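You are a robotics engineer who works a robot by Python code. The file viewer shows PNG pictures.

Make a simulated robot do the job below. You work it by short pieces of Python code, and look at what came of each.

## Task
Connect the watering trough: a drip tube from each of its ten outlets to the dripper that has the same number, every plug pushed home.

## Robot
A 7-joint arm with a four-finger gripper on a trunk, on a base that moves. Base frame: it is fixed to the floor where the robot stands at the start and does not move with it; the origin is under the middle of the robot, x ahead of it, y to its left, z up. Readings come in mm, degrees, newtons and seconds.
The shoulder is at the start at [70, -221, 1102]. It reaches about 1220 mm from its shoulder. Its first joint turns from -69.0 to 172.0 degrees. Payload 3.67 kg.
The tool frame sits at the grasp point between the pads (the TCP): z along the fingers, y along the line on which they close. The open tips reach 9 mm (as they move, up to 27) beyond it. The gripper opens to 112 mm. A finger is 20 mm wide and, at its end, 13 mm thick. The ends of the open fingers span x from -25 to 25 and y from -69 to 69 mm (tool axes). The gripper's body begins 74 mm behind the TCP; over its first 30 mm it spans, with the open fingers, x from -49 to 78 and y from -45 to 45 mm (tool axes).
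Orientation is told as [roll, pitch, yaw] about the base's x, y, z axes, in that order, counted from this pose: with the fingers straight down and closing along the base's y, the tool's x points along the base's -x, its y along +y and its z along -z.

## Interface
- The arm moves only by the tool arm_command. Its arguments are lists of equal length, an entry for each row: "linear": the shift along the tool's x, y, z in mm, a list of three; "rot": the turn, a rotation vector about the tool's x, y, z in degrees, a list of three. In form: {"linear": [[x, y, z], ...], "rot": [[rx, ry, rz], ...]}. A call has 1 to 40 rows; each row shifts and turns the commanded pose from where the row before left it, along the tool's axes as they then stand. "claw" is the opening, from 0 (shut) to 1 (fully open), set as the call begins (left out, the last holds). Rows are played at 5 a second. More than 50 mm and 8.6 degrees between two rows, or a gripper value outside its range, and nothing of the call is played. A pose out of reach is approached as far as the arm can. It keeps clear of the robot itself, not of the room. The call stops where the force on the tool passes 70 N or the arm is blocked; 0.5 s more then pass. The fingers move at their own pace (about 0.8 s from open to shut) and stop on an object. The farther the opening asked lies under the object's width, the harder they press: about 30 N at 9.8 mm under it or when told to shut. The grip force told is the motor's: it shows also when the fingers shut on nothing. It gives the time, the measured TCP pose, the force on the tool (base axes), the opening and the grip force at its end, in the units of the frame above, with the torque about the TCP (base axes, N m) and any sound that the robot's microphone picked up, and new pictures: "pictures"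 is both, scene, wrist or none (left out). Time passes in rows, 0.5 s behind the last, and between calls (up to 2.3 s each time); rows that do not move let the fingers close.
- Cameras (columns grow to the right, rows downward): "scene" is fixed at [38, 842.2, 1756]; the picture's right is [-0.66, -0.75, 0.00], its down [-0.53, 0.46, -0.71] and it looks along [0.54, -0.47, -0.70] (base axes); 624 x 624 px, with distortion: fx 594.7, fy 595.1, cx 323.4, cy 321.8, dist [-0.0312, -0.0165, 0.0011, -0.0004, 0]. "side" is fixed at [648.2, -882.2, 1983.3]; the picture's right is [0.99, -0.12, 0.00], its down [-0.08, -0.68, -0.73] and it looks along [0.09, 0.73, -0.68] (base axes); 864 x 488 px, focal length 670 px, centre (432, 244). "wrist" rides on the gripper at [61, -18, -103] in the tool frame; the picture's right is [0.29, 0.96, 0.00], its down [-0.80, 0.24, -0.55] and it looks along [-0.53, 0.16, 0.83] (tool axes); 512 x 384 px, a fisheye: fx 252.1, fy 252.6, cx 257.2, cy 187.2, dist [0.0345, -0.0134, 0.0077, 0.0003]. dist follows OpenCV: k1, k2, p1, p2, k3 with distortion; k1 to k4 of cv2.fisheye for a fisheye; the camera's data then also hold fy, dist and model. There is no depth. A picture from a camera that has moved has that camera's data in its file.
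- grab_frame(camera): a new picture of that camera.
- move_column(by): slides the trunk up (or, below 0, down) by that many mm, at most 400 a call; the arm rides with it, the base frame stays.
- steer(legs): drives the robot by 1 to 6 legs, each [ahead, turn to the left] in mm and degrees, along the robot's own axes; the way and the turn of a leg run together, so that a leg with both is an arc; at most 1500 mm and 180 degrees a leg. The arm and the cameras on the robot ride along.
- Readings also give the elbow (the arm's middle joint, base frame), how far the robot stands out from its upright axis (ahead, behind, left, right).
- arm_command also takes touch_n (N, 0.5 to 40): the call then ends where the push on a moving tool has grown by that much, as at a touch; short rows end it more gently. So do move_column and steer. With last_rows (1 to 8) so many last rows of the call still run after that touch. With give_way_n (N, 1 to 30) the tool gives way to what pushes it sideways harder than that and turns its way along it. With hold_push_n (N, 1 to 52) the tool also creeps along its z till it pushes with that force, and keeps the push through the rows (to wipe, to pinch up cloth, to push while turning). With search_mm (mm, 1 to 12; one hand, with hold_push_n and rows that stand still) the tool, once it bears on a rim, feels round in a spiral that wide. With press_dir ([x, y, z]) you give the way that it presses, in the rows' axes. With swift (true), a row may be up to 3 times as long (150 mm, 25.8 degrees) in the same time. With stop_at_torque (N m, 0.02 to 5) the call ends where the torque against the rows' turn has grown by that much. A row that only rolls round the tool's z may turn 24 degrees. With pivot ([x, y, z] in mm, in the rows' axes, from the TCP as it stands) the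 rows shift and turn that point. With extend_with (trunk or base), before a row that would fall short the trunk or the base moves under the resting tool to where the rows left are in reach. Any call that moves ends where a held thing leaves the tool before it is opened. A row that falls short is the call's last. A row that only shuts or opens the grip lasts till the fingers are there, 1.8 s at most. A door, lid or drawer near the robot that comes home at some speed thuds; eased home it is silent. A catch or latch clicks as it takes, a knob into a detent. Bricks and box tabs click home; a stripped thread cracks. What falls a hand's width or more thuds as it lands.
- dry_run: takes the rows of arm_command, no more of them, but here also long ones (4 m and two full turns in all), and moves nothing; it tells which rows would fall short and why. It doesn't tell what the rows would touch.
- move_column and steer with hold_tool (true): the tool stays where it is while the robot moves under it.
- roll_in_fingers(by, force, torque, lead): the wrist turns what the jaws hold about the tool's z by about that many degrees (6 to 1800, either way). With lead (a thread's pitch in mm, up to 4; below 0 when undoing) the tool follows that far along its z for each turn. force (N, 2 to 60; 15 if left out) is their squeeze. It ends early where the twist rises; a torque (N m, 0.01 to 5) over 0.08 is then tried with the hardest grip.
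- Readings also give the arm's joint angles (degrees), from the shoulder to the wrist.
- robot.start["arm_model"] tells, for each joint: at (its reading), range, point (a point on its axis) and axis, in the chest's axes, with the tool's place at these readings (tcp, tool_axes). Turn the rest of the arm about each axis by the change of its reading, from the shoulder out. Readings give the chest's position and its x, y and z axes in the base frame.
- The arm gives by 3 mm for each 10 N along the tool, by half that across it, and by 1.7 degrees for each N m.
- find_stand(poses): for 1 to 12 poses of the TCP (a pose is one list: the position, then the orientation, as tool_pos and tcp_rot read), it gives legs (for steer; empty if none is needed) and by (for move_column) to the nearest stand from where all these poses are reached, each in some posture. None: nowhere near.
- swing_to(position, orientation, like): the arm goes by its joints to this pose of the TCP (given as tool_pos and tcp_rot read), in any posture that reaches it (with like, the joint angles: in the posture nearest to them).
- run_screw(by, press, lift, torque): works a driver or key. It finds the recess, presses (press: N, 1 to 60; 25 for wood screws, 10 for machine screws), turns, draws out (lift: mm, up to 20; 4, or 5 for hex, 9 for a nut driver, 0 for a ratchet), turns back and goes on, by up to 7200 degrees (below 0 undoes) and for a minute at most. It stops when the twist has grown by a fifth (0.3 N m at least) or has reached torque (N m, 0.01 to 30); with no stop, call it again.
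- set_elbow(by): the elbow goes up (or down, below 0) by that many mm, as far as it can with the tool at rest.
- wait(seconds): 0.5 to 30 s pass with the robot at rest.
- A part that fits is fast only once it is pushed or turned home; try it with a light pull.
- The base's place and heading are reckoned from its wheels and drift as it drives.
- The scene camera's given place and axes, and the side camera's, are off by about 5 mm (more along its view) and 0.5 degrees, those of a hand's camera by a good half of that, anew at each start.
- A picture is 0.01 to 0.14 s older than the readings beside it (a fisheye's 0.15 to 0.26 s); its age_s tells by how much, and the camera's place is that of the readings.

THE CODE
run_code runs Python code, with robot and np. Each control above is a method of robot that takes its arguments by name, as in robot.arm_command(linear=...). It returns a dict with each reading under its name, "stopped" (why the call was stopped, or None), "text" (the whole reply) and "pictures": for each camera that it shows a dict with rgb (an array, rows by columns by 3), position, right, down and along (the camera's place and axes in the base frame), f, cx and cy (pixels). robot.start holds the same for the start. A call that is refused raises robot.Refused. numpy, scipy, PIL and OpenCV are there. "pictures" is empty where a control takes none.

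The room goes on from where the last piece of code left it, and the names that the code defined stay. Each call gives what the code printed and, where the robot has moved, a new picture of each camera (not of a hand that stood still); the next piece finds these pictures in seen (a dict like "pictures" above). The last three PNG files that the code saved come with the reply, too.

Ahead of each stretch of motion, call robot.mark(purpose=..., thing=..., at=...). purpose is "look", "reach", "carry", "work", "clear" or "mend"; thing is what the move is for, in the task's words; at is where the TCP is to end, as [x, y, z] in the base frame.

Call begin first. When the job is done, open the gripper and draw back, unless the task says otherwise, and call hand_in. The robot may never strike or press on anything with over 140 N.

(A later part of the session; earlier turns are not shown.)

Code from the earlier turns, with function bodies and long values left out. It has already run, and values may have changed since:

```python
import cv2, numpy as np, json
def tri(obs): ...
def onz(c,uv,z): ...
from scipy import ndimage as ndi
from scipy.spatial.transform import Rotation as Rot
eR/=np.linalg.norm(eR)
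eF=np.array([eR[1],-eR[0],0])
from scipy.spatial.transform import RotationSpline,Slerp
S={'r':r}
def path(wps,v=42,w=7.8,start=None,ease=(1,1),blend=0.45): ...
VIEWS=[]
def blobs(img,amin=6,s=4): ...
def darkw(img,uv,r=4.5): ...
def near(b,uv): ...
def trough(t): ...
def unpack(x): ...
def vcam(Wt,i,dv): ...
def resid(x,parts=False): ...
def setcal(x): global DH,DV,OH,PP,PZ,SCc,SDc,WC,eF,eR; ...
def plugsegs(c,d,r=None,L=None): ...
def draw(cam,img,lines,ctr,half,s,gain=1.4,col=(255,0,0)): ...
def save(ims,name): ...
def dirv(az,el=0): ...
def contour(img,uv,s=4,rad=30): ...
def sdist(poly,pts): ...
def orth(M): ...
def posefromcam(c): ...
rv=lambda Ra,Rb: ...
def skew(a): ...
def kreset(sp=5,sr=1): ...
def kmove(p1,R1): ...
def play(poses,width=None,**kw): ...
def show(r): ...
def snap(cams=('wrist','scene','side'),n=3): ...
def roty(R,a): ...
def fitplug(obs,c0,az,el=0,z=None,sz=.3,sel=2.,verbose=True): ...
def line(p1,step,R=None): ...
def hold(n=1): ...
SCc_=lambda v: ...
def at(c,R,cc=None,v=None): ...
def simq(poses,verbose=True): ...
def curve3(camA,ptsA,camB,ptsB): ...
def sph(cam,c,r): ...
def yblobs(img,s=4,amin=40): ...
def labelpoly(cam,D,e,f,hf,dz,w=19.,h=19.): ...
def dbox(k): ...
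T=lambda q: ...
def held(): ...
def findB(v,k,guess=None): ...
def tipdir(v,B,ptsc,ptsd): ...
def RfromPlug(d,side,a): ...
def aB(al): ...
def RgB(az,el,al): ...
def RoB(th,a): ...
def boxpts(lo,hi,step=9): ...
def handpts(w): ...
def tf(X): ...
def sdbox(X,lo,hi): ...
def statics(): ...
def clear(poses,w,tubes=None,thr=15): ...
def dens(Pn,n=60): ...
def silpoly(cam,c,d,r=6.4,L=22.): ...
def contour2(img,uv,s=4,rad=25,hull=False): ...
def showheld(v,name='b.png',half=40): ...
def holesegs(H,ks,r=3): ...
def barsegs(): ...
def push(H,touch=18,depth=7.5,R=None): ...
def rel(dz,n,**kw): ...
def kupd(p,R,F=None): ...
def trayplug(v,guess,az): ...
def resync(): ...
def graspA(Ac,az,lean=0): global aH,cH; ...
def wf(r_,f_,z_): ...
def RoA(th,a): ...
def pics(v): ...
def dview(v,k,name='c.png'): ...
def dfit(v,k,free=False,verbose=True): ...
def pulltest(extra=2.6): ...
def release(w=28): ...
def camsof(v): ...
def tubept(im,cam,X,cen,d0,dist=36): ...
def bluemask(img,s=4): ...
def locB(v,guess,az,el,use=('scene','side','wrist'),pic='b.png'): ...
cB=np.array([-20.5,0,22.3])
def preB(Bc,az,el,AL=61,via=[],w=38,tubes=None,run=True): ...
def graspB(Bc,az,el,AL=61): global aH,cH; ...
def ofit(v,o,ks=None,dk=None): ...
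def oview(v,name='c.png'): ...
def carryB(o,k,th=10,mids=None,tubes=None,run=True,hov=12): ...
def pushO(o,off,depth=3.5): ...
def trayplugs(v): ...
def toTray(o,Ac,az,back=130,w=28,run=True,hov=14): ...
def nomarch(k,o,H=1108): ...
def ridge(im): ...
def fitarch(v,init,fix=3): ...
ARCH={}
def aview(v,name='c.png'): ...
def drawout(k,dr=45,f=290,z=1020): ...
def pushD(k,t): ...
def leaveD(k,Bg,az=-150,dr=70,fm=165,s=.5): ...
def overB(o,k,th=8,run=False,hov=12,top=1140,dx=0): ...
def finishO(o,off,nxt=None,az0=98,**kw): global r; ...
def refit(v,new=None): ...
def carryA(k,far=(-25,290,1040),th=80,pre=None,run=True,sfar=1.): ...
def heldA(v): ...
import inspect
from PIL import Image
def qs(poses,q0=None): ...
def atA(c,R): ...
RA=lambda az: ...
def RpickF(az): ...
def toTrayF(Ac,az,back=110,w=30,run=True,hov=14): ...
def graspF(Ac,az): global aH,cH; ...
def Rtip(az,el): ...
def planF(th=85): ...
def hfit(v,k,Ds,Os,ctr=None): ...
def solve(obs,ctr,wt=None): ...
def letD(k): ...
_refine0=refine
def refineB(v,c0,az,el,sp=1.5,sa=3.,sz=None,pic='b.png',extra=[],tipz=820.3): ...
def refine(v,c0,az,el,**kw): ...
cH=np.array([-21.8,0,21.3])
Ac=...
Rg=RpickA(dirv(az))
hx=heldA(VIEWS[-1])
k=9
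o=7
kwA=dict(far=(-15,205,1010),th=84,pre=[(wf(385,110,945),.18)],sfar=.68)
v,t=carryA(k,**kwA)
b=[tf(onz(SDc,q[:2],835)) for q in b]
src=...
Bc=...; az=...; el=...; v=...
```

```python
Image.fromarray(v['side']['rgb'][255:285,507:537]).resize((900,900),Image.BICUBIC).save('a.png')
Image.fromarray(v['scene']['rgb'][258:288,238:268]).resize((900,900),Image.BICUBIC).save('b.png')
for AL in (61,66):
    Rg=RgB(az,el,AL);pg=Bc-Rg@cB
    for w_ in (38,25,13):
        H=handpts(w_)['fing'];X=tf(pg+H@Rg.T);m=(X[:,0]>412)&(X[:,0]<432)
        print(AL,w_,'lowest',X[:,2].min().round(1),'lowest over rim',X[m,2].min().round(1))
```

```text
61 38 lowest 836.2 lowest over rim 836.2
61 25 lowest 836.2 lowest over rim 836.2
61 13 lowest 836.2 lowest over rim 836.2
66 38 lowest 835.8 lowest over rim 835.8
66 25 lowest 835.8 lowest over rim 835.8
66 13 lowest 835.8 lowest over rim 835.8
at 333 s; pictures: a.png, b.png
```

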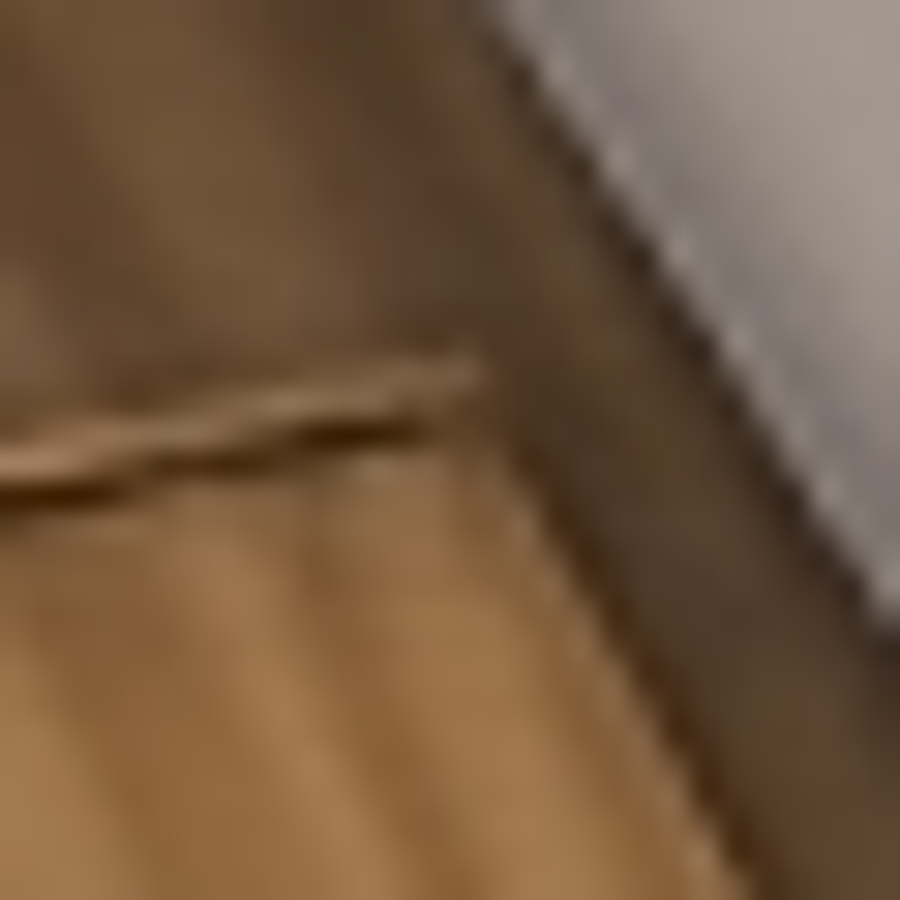

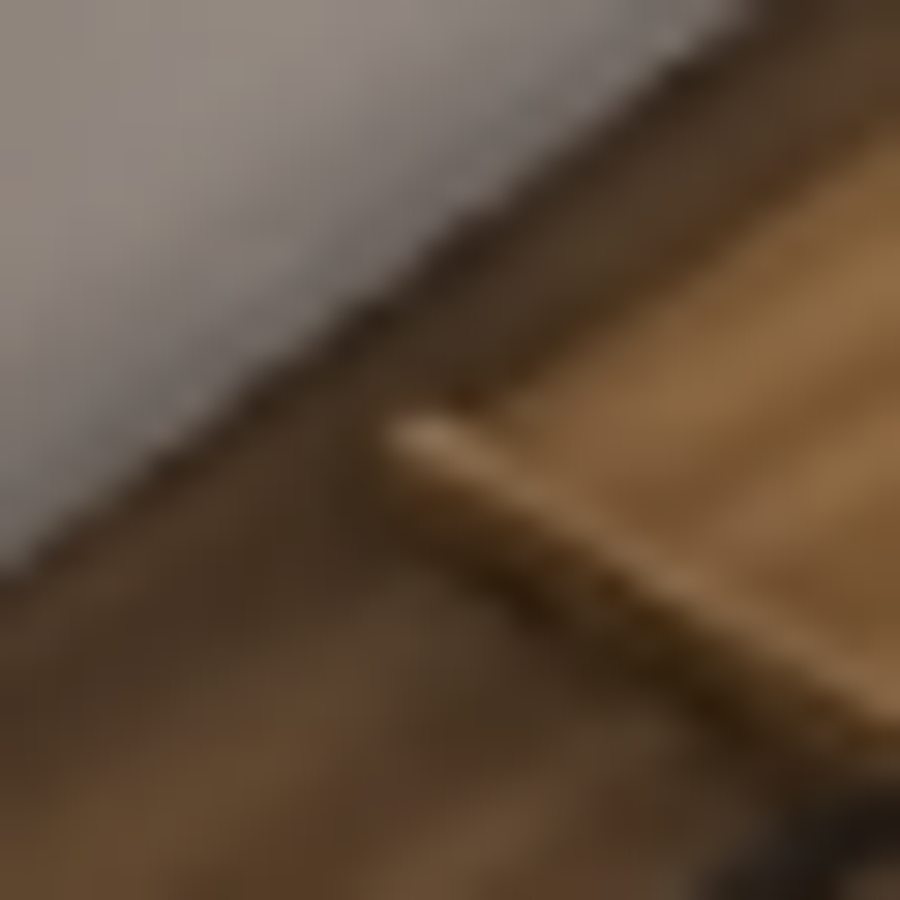

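```python
X=tri([(SCc,np.array([238+405/30-.5,258+425/30-.5])),(SDc,np.array([507+482/30-.5,255+372/30-.5]))]);print(X,tf(X[0]))
zr=X[0][2]
for uv in [(385+1,265+462/15),(385+59,265+290/15)]: print(tf(onz(SDc,np.array(uv)-.5,zr)))
Rg=RgB(az,el,64);pg=Bc-Rg@cB;Rm=Slerp([0,1],Rot.from_matrix([S['R'],Rg]))
via=[(S['p']-50*S['R'][:,2]+[0,0,4],S['R'],28),(wf(325,150,990),Rm(.55).as_matrix())]
tube=np.array([wf(*p) for p in [(207,0,950),(215,-3,1000),(250,-10,1025),(300,-5,1005),(350,10,940),(400,35,875)]]);tube=np.concatenate([np.linspace(a,b,8) for a,b in zip(tube[:-1],tube[1:])])
preB(Bc,az,el,AL=64,via=via,tubes={**ARCH,'own':tube},run=False)
print(qs(path(via+[(pg-70*Rg[:,2]+12*dirv(az),Rg),(pg-13*Rg[:,2],Rg,22)]))[::2].round())
save([draw(SDc,v['side']['rgb'],[tube],(415,240),70,6),draw(SCc,v['scene']['rgb'],[tube],(300,310),70,6)],'c.png')
```

```text
(array([1008.86,  217.11,  831.59]), [0.051478572749703064, 0.0514785727496676]) [ 441.75 -221.51  831.59]
[417.63 118.78 831.59]
[429.25 -21.04 831.59]
clear(27 rows): {('fing', 'd8'): (6.6, 0), ('fing', 'd9'): (8.8, 0), ('fing', 'own'): (1.8, 27), ('fing', 'table'): (15.0, 27)}
min [121.  19.  13. 107.  18.  63. -22.] max [135.  74.  38. 124.  92.  98.  25.] err 1.5158245029548805e-15
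[[121.  20.  13. 115.  18.  91. -22.   0.]
 [122.  19.  15. 120.  21.  95. -20.   0.]
 [123.  23.  20. 122.  31.  97. -14.   0.]
 [124.  26.  24. 123.  41.  98.  -6.   0.]
 [126.  29.  28. 123.  51.  96.   1.   0.]
 [128.  33.  30. 124.  60.  94.   8.   0.]
 [131.  37.  31. 124.  68.  90.  15.   0.]
 [133.  43.  32. 124.  73.  86.  19.   0.]
 [134.  50.  32. 121.  78.  81.  21.   0.]
 [135.  58.  33. 118.  82.  77.  23.   0.]
 [135.  66.  34. 115.  87.  74.  24.   0.]
 [134.  73.  36. 111.  91.  70.  25.   0.]
 [129.  73.  37. 109.  92.  66.  25.   0.]
 [126.  72.  38. 107.  92.  63.  25.   0.]]
at 333 s; pictures: c.png
```

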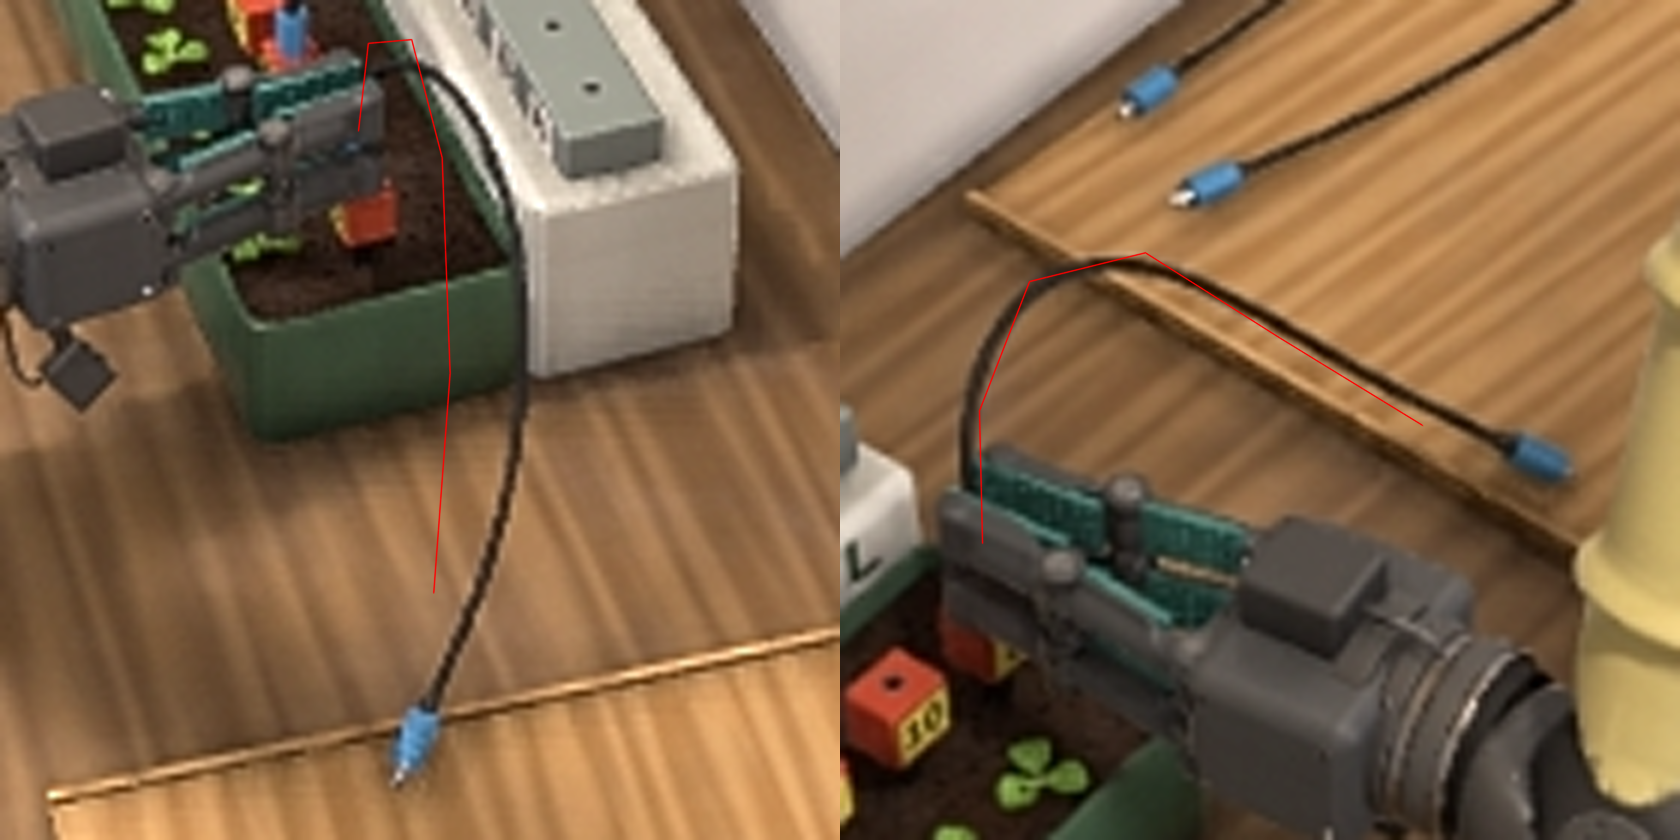

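```python
TIPZ=828.7
def refine(v,c0,az,el,**kw):
    if el<-20:
        kw.pop('thr',None);return refineB(v,c0,az,el,tipz=TIPZ,**kw)
    return _refine0(v,c0,az,el,**kw)
letD(k)
via=[(S['p']-50*S['R'][:,2]+[0,0,4],S['R'],28),(wf(330,135,985),Rm(.55).as_matrix())]
v,out=preB(Bc,az,el,AL=63,via=via,tubes=ARCH)
print(out, np.linalg.norm(out[0]-Bc))
```

```text
t 334.3 pos [722.5 390.9 954.4] err [-1.11 -2.53 -2.19] 0.63 F [-0.7, 0.5, 0.0] T [0.02, -0.02, -0.02] w 27.4 0.1 q [121, 20, 13, 114, 17, 90, -23] elb [546, 124, 1394] stop: None
    mean force: [-0.52, -0.03, 0.39]
clear(27 rows): {('fing', 'd8'): (5.3, 0), ('fing', 'd9'): (6.2, 0), ('fing', 'plugD9'): (10.8, 1)}
min [121.  19.  13. 107.  18.  63. -22.] max [135.  74.  38. 123.  93.  97.  24.] err 1.1368683772161603e-15
t 340.3 pos [746.6 171.7 880. ] err [0.92 0.38 1.58] 0.48 F [-0.1, -0.1, -0.2] T [0.0, 0.02, 0.02] w 37.9 0.1 q [116, 74, 51, 107, 89, 68, 25] elb [594, -295, 1225] stop: None
refinedB [ 736.25  157.42  840.74 -125.75  -37.15   -0.69] shift [-0.1  -1.13 -0.04] res 0.13
in tool [-23.11  -0.43  35.85] [-0.87  0.    0.49]
(array([736.25, 157.42, 840.74]), np.float64(-125.75310849586798), np.float64(-37.154336792753924)) 1.1313131578627382
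at 340 s; pictures: scene, wrist, side, b.png
```

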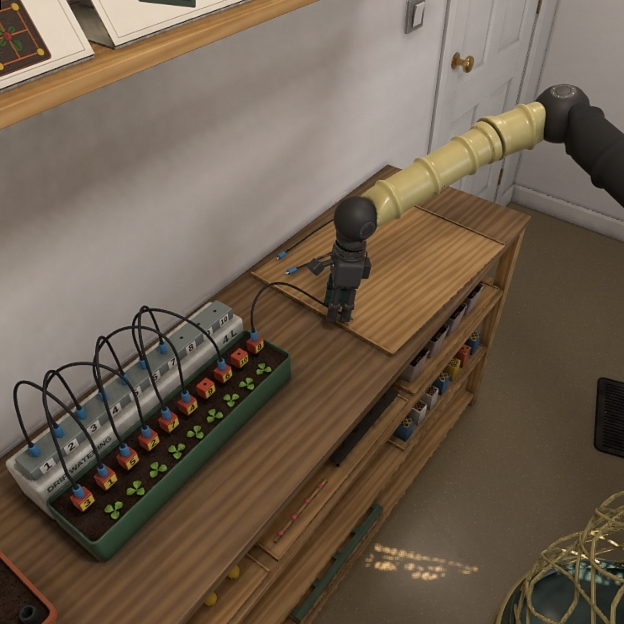

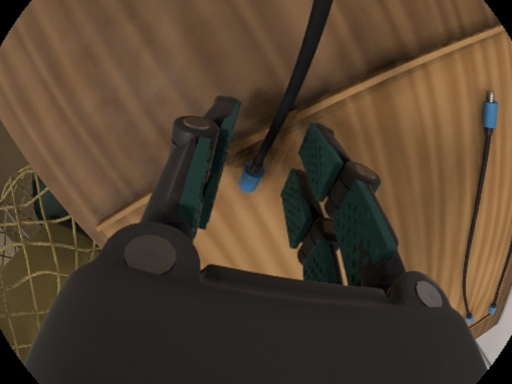

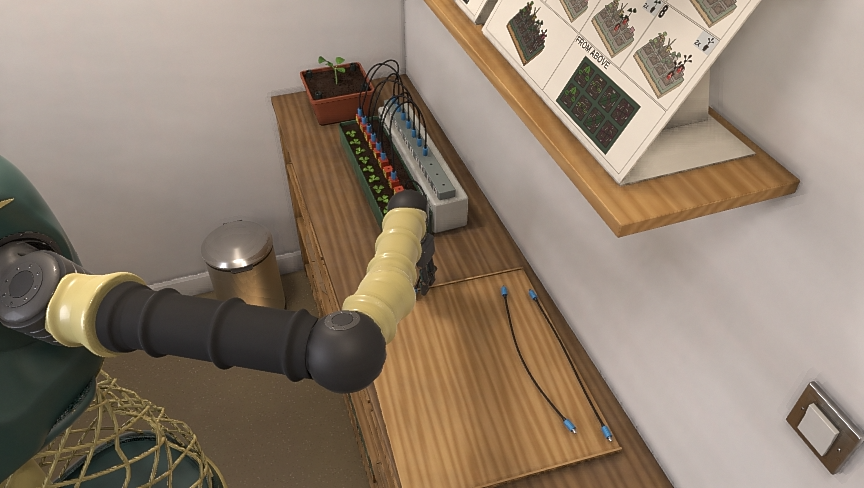

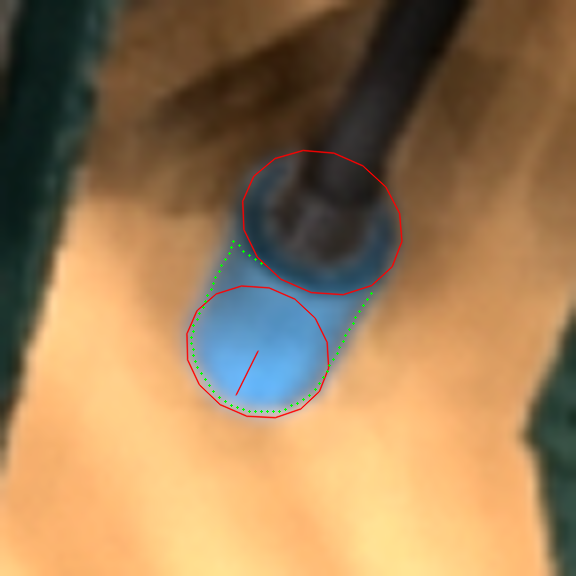

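```python
graspB(out[0],out[1],-36,AL=63)
midsB=[(wf(350,-30,1005),.5),(OH[o]+[0,0,55]+115*eR+3*eF,1)]
carryB(o,k,mids=midsB,tubes=ARCH,run=False)
```

```text
t 341.0 pos [744.7 172.1 866.9] err [-1.35  1.08  0.92] 0.15 F [-0.6, 0.4, 0.6] T [0.0, 0.01, -0.04] w 24.8 0.1 q [115, 75, 50, 108, 88, 65, 25] elb [593, -299, 1222] stop: None
refinedB [ 735.64  157.27  840.18 -129.47  -35.15   -1.18] shift [-0.62 -0.14 -0.56] res 0.18
in tool [-21.31   0.2   22.9 ] [-0.9  -0.05  0.44]
t 341.6 pos [746.9 172.  867.6] err [1.22 0.44 1.46] 0.17 F [0.6, -0.9, -0.4] T [0.03, 0.03, -0.01] w 12.7 29.9 q [115, 75, 50, 108, 88, 65, 25] elb [593, -299, 1222] stop: None
    mean force: [0.04, 0.11, 0.16]
clear(19 rows): {('fing', 'bar'): (5.9, 19)}
min [ 87.  59.  51.  81.  88.  29. -56.] max [120.  77.  86. 108. 140.  72.  25.] err 2.0842586915629606e-15
at 342 s; pictures: scene, wrist, side, c.png
```

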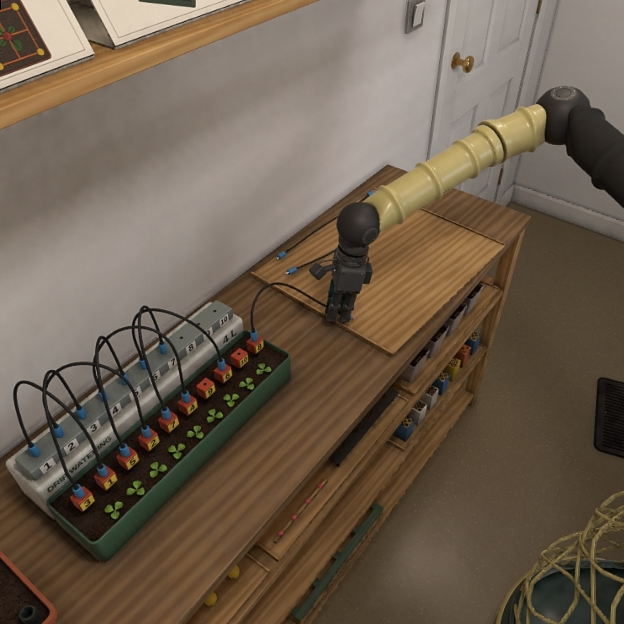

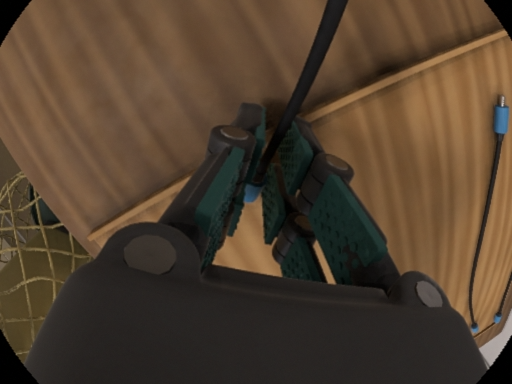

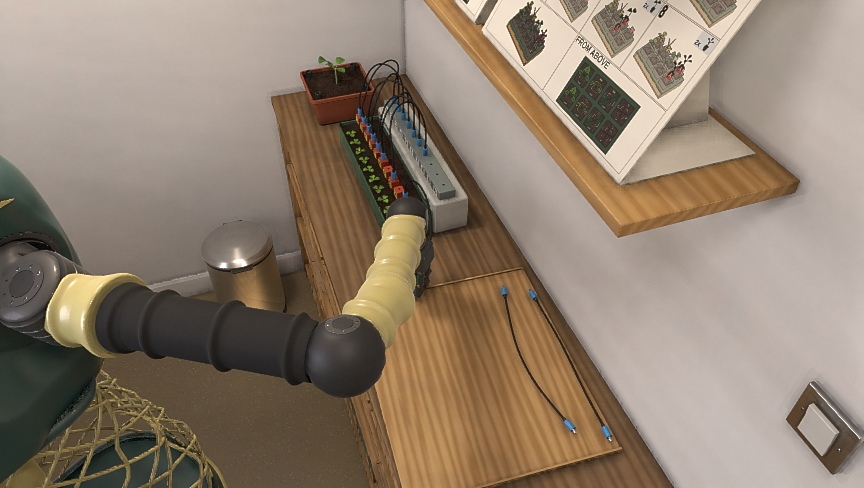

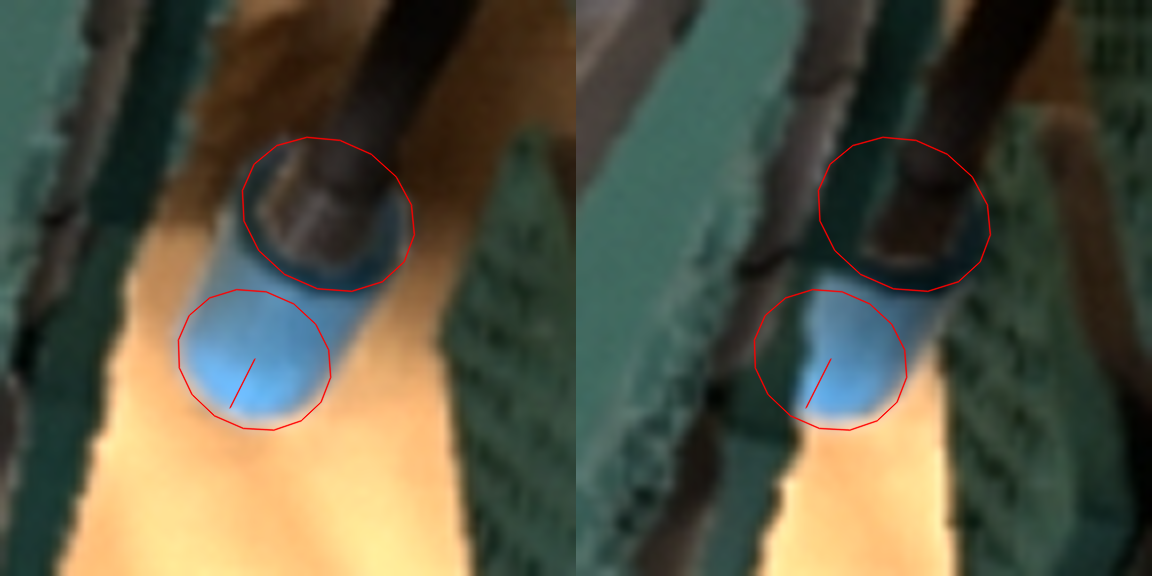

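```python
TIPZ=820.3
aH=np.array([-.888,0,.46]);aH/=np.linalg.norm(aH);cH=np.array([-21.2,0,22.9])
v,RO=carryB(o,k,mids=midsB,tubes=ARCH); off=ofit(v,o); print(off)
for g,a0 in(((947,142),82),((1010,121),99)):
    try: trayplug(v,g,a0)
    except Exception as e: print(e)
```

```text
clear(19 rows): {('fing', 'bar'): (5.7, 19)}
min [ 88.  58.  51.  81.  88.  30. -55.] max [120.  76.  85. 108. 139.  72.  25.] err 1.1368683772161603e-15
t 345.9 pos [ 825.8  487.4 1003.1] err [-0.03 -1.3  -0.02] 0.21 F [-0.8, -0.3, 0.0] T [-0.01, -0.04, -0.01] w 12.7 29.7 q [93, 58, 77, 81, 140, 28, -54] elb [638, -142, 1186] stop: None
O 8 pix [244.11 253.32] offset right 0.54 front -0.92
[array([ 1.01, -0.33,  0.  ])]
plug [946.28 140.84 833.94  83.26  -0.  ] res 0.39 59
plug [1010.    122.01  833.89   98.68   -0.  ] res 0.25 57
at 346 s; pictures: scene, wrist, side, a.png, b.png, c.png
```

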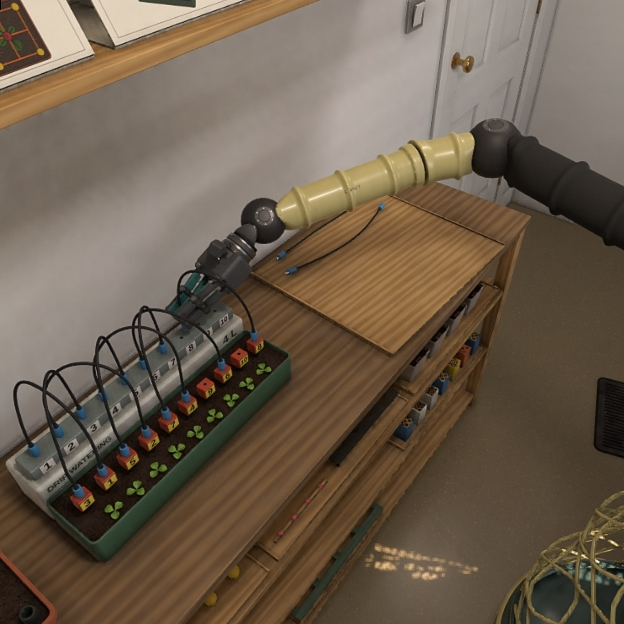

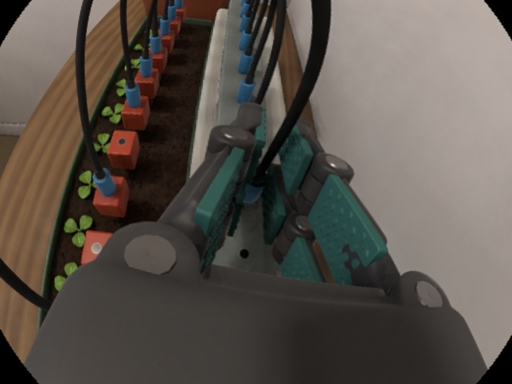

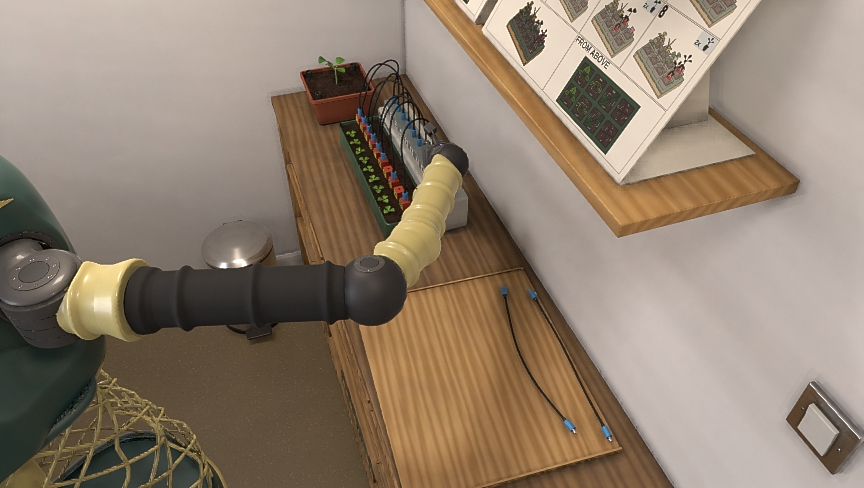

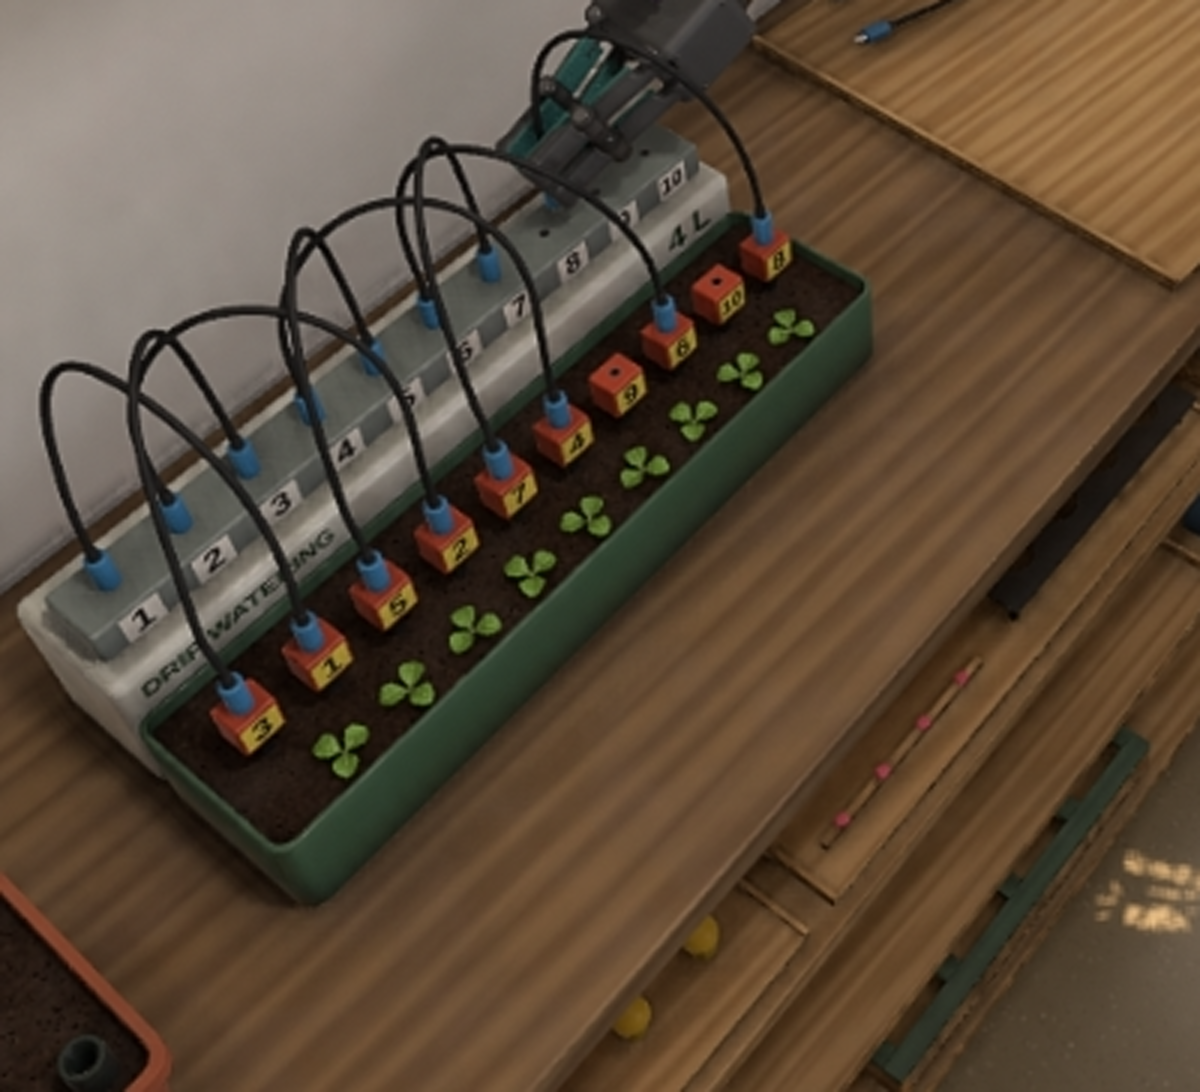

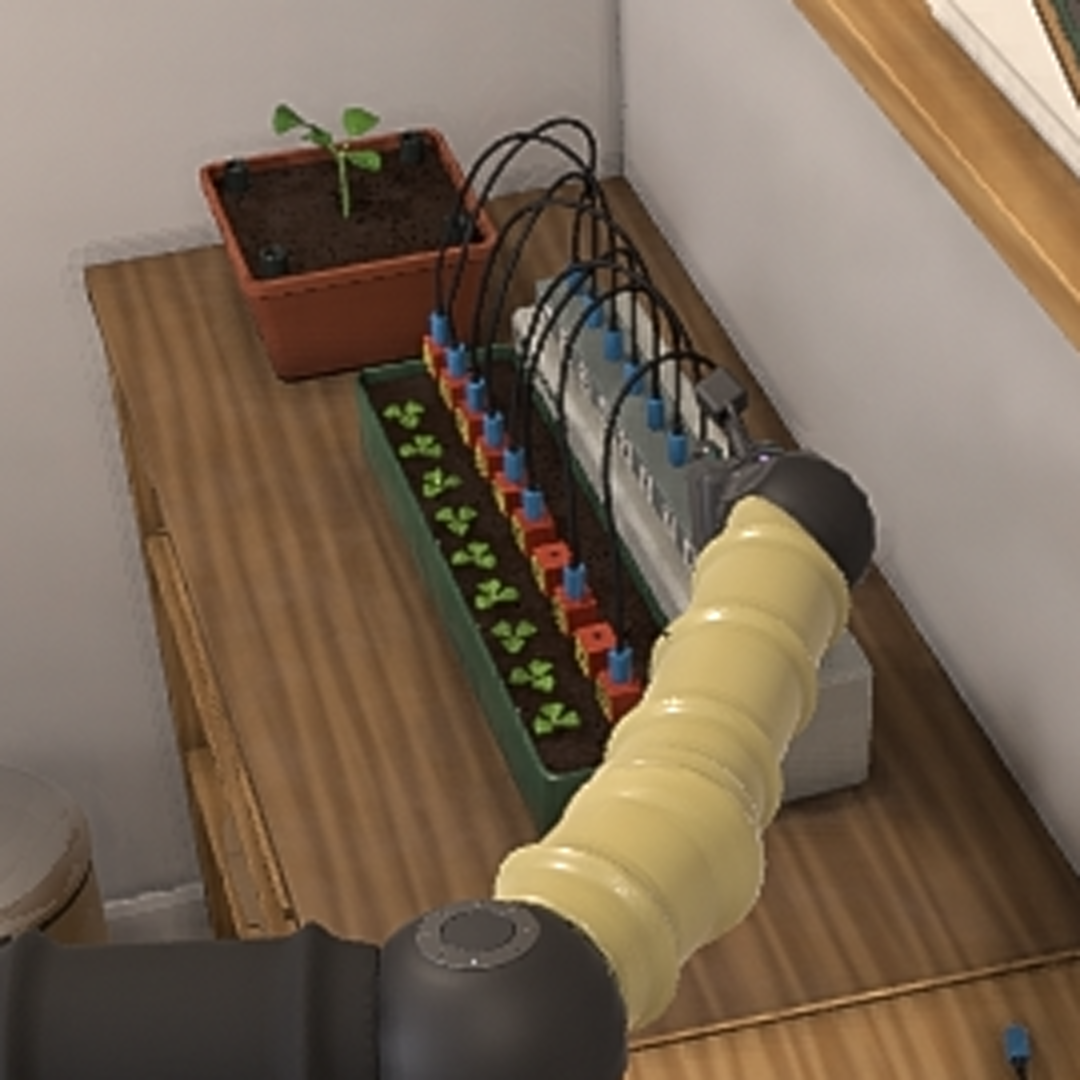

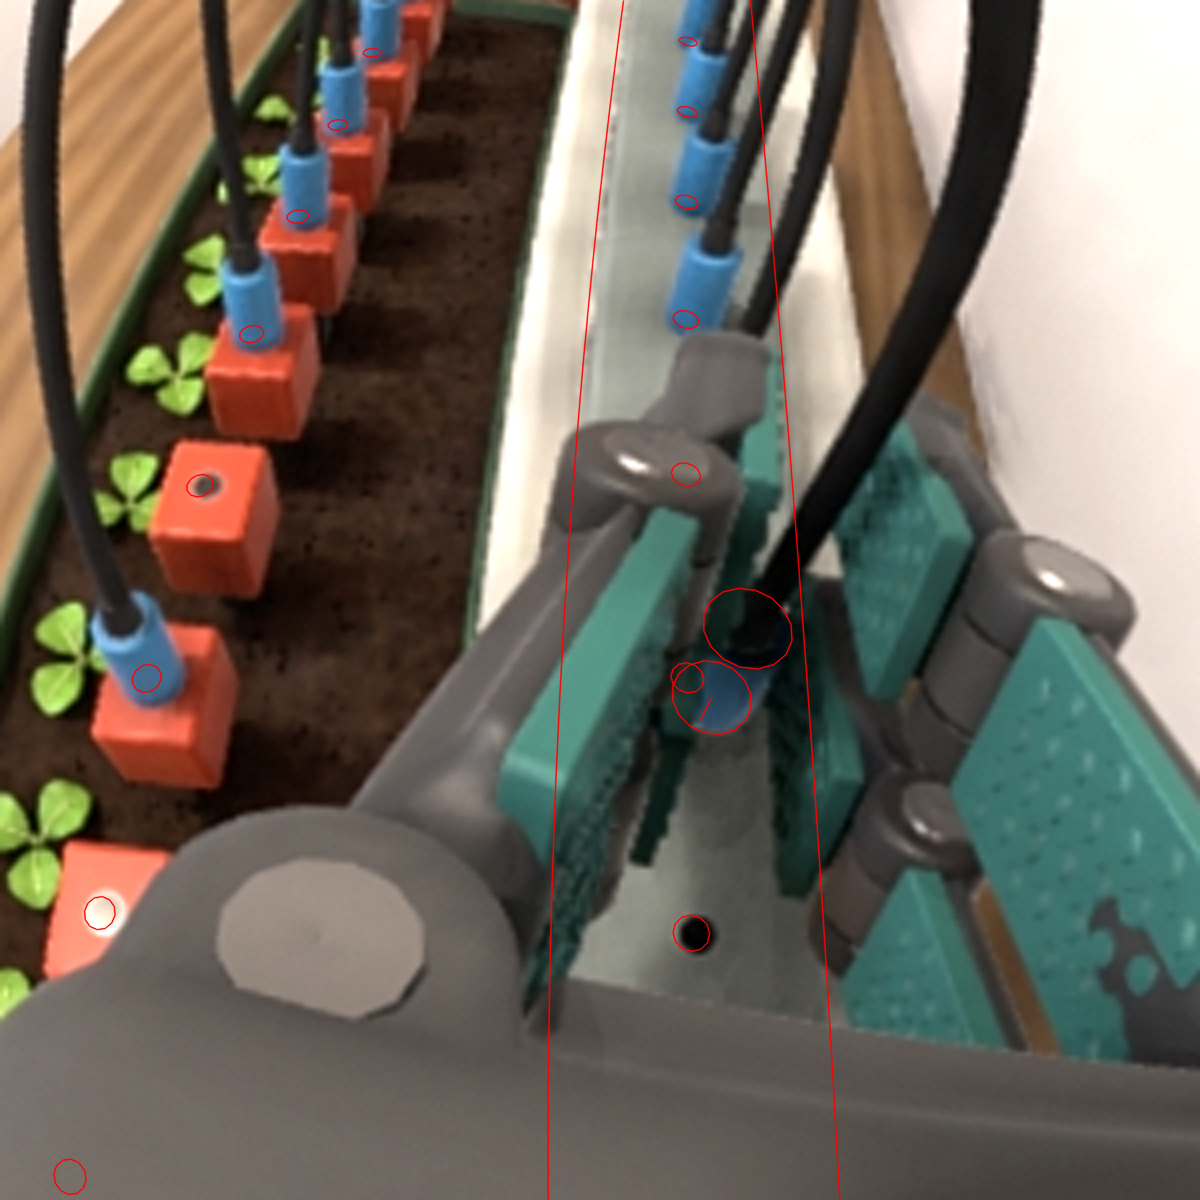

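```python
img=v['side']['rgb'].astype(float)
pts=[]
for row in range(200,480,20):
    s=img[row,:,2]-0.0;x0=int(470+(row-200)*0.72)
    seg=img[row,x0-25:x0+30];g=seg[:,2]/np.maximum(seg[:,0],1)
    b=seg[:,2];i=np.argmax(np.diff(ndi.gaussian_filter1d(b,.8))*(ndi.gaussian_filter1d(g,1)[1:]>.7));u=x0-25+i+.5
    pts.append((u,row));print(u,row,tf(onz(SDc,np.array([u,row],float),821)).round(1))
im=v['side']['rgb'].copy()
for u,w_ in pts: cv2.circle(im,(int(u),w_),1,(255,0,0),-1)
Image.fromarray(im[180:488,420:720]).resize((900,924),Image.BICUBIC).save('a.png')
```

```text
487.5 200 [ 165.1 -249.4  821. ]
500.5 220 [ 253.6 -248.5  821. ]
513.5 240 [ 336.3 -247.6  821. ]
526.5 260 [ 413.8 -246.8  821. ]
539.5 280 [ 486.7 -246.   821. ]
552.5 300 [ 555.2 -245.3  821. ]
565.5 320 [ 619.9 -244.6  821. ]
578.5 340 [ 681.  -243.9  821. ]
591.5 360 [ 738.7 -243.3  821. ]
604.5 380 [ 793.4 -242.7  821. ]
617.5 400 [ 845.4 -242.2  821. ]
630.5 420 [ 894.7 -241.6  821. ]
643.5 440 [ 941.6 -241.1  821. ]
655.5 460 [ 985.6 -238.9  821. ]
at 346 s; pictures: a.png
```

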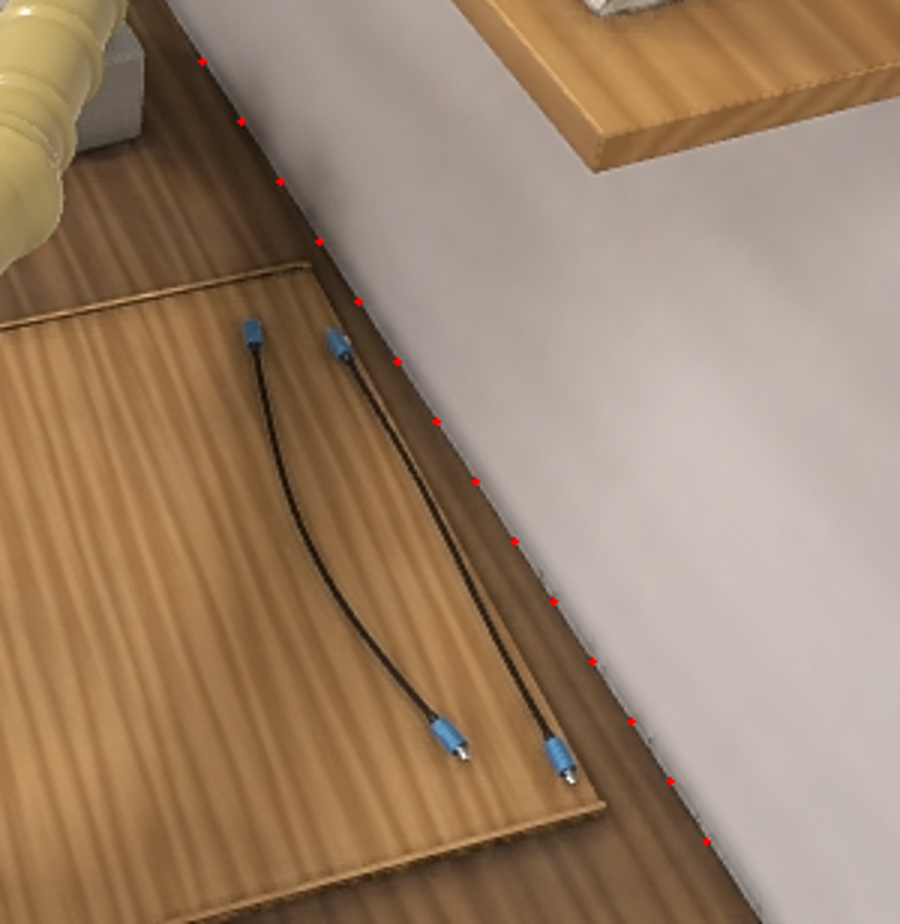

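```python
res=finishO(o,off[0],(946.3,140.8),az0=83,back=110,w=28)
if res is not None:
    v,Ac,az=res; refit(v,(k,o))
```

```text
plug [946.28 140.84 833.94  83.26  -0.  ] res 0.39 59
t 349.1 pos [823.9 498.7 984.4] err [-0.42 -1.37  6.78] 0.63 F [2.3, -0.4, 14.4] T [0.06, -0.05, 0.01] w 12.7 30.2 q [91, 57, 79, 80, 141, 26, -56] elb [638, -129, 1168] stop: None
    heard: snap
plug centre: right 1.0 front 0.5 up 10.4 F right 0.9 front -2.2 up 14.4
t 350.1 pos [822.7 500.1 985.6] err [-1.62  0.03 -1.8 ] 0.27 F [3.1, 0.2, -5.5] T [-0.08, -0.12, -0.05] w 12.7 29.4 q [92, 57, 78, 80, 140, 26, -55] elb [641, -129, 1176] stop: None
pull 5.5 N, rose 1.2
t 351.6 pos [822.7 499.6 985.7] err [-1.56 -0.47 -1.71] 0.44 F [0.8, 0.7, -0.2] T [0.02, -0.02, 0.0] w 28.2 0.0 q [92, 57, 78, 80, 140, 26, -55] elb [642, -131, 1172] stop: None
    mean force: [-0.06, -0.73, -0.55]
clear(17 rows): {('fing', 'bar'): (6.2, 0), ('fing', 'plugO7'): (6.5, 0)}
min [ 91.  58.  60.  72. 101.  27. -53.] max [108.  69.  82.  88. 138.  79. -30.] err 1.5158245029548805e-15
t 355.4 pos [947.2 123.8 869.8] err [ 3.27  2.83 -0.4 ] 0.74 F [-1.0, 0.2, -0.5] T [0.0, -0.02, 0.0] w 28.2 0.1 q [108, 64, 52, 71, 105, 72, -34] elb [626, -206, 1232] stop: None
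refined [946.09 142.26 834.57  83.92   0.7    0.02] shift [-0.19  1.42 -0.03] res 0.23
in tool [18.49 -2.97 34.61]
at 355 s; pictures: scene, wrist, side, a.png, b.png, c.png
```

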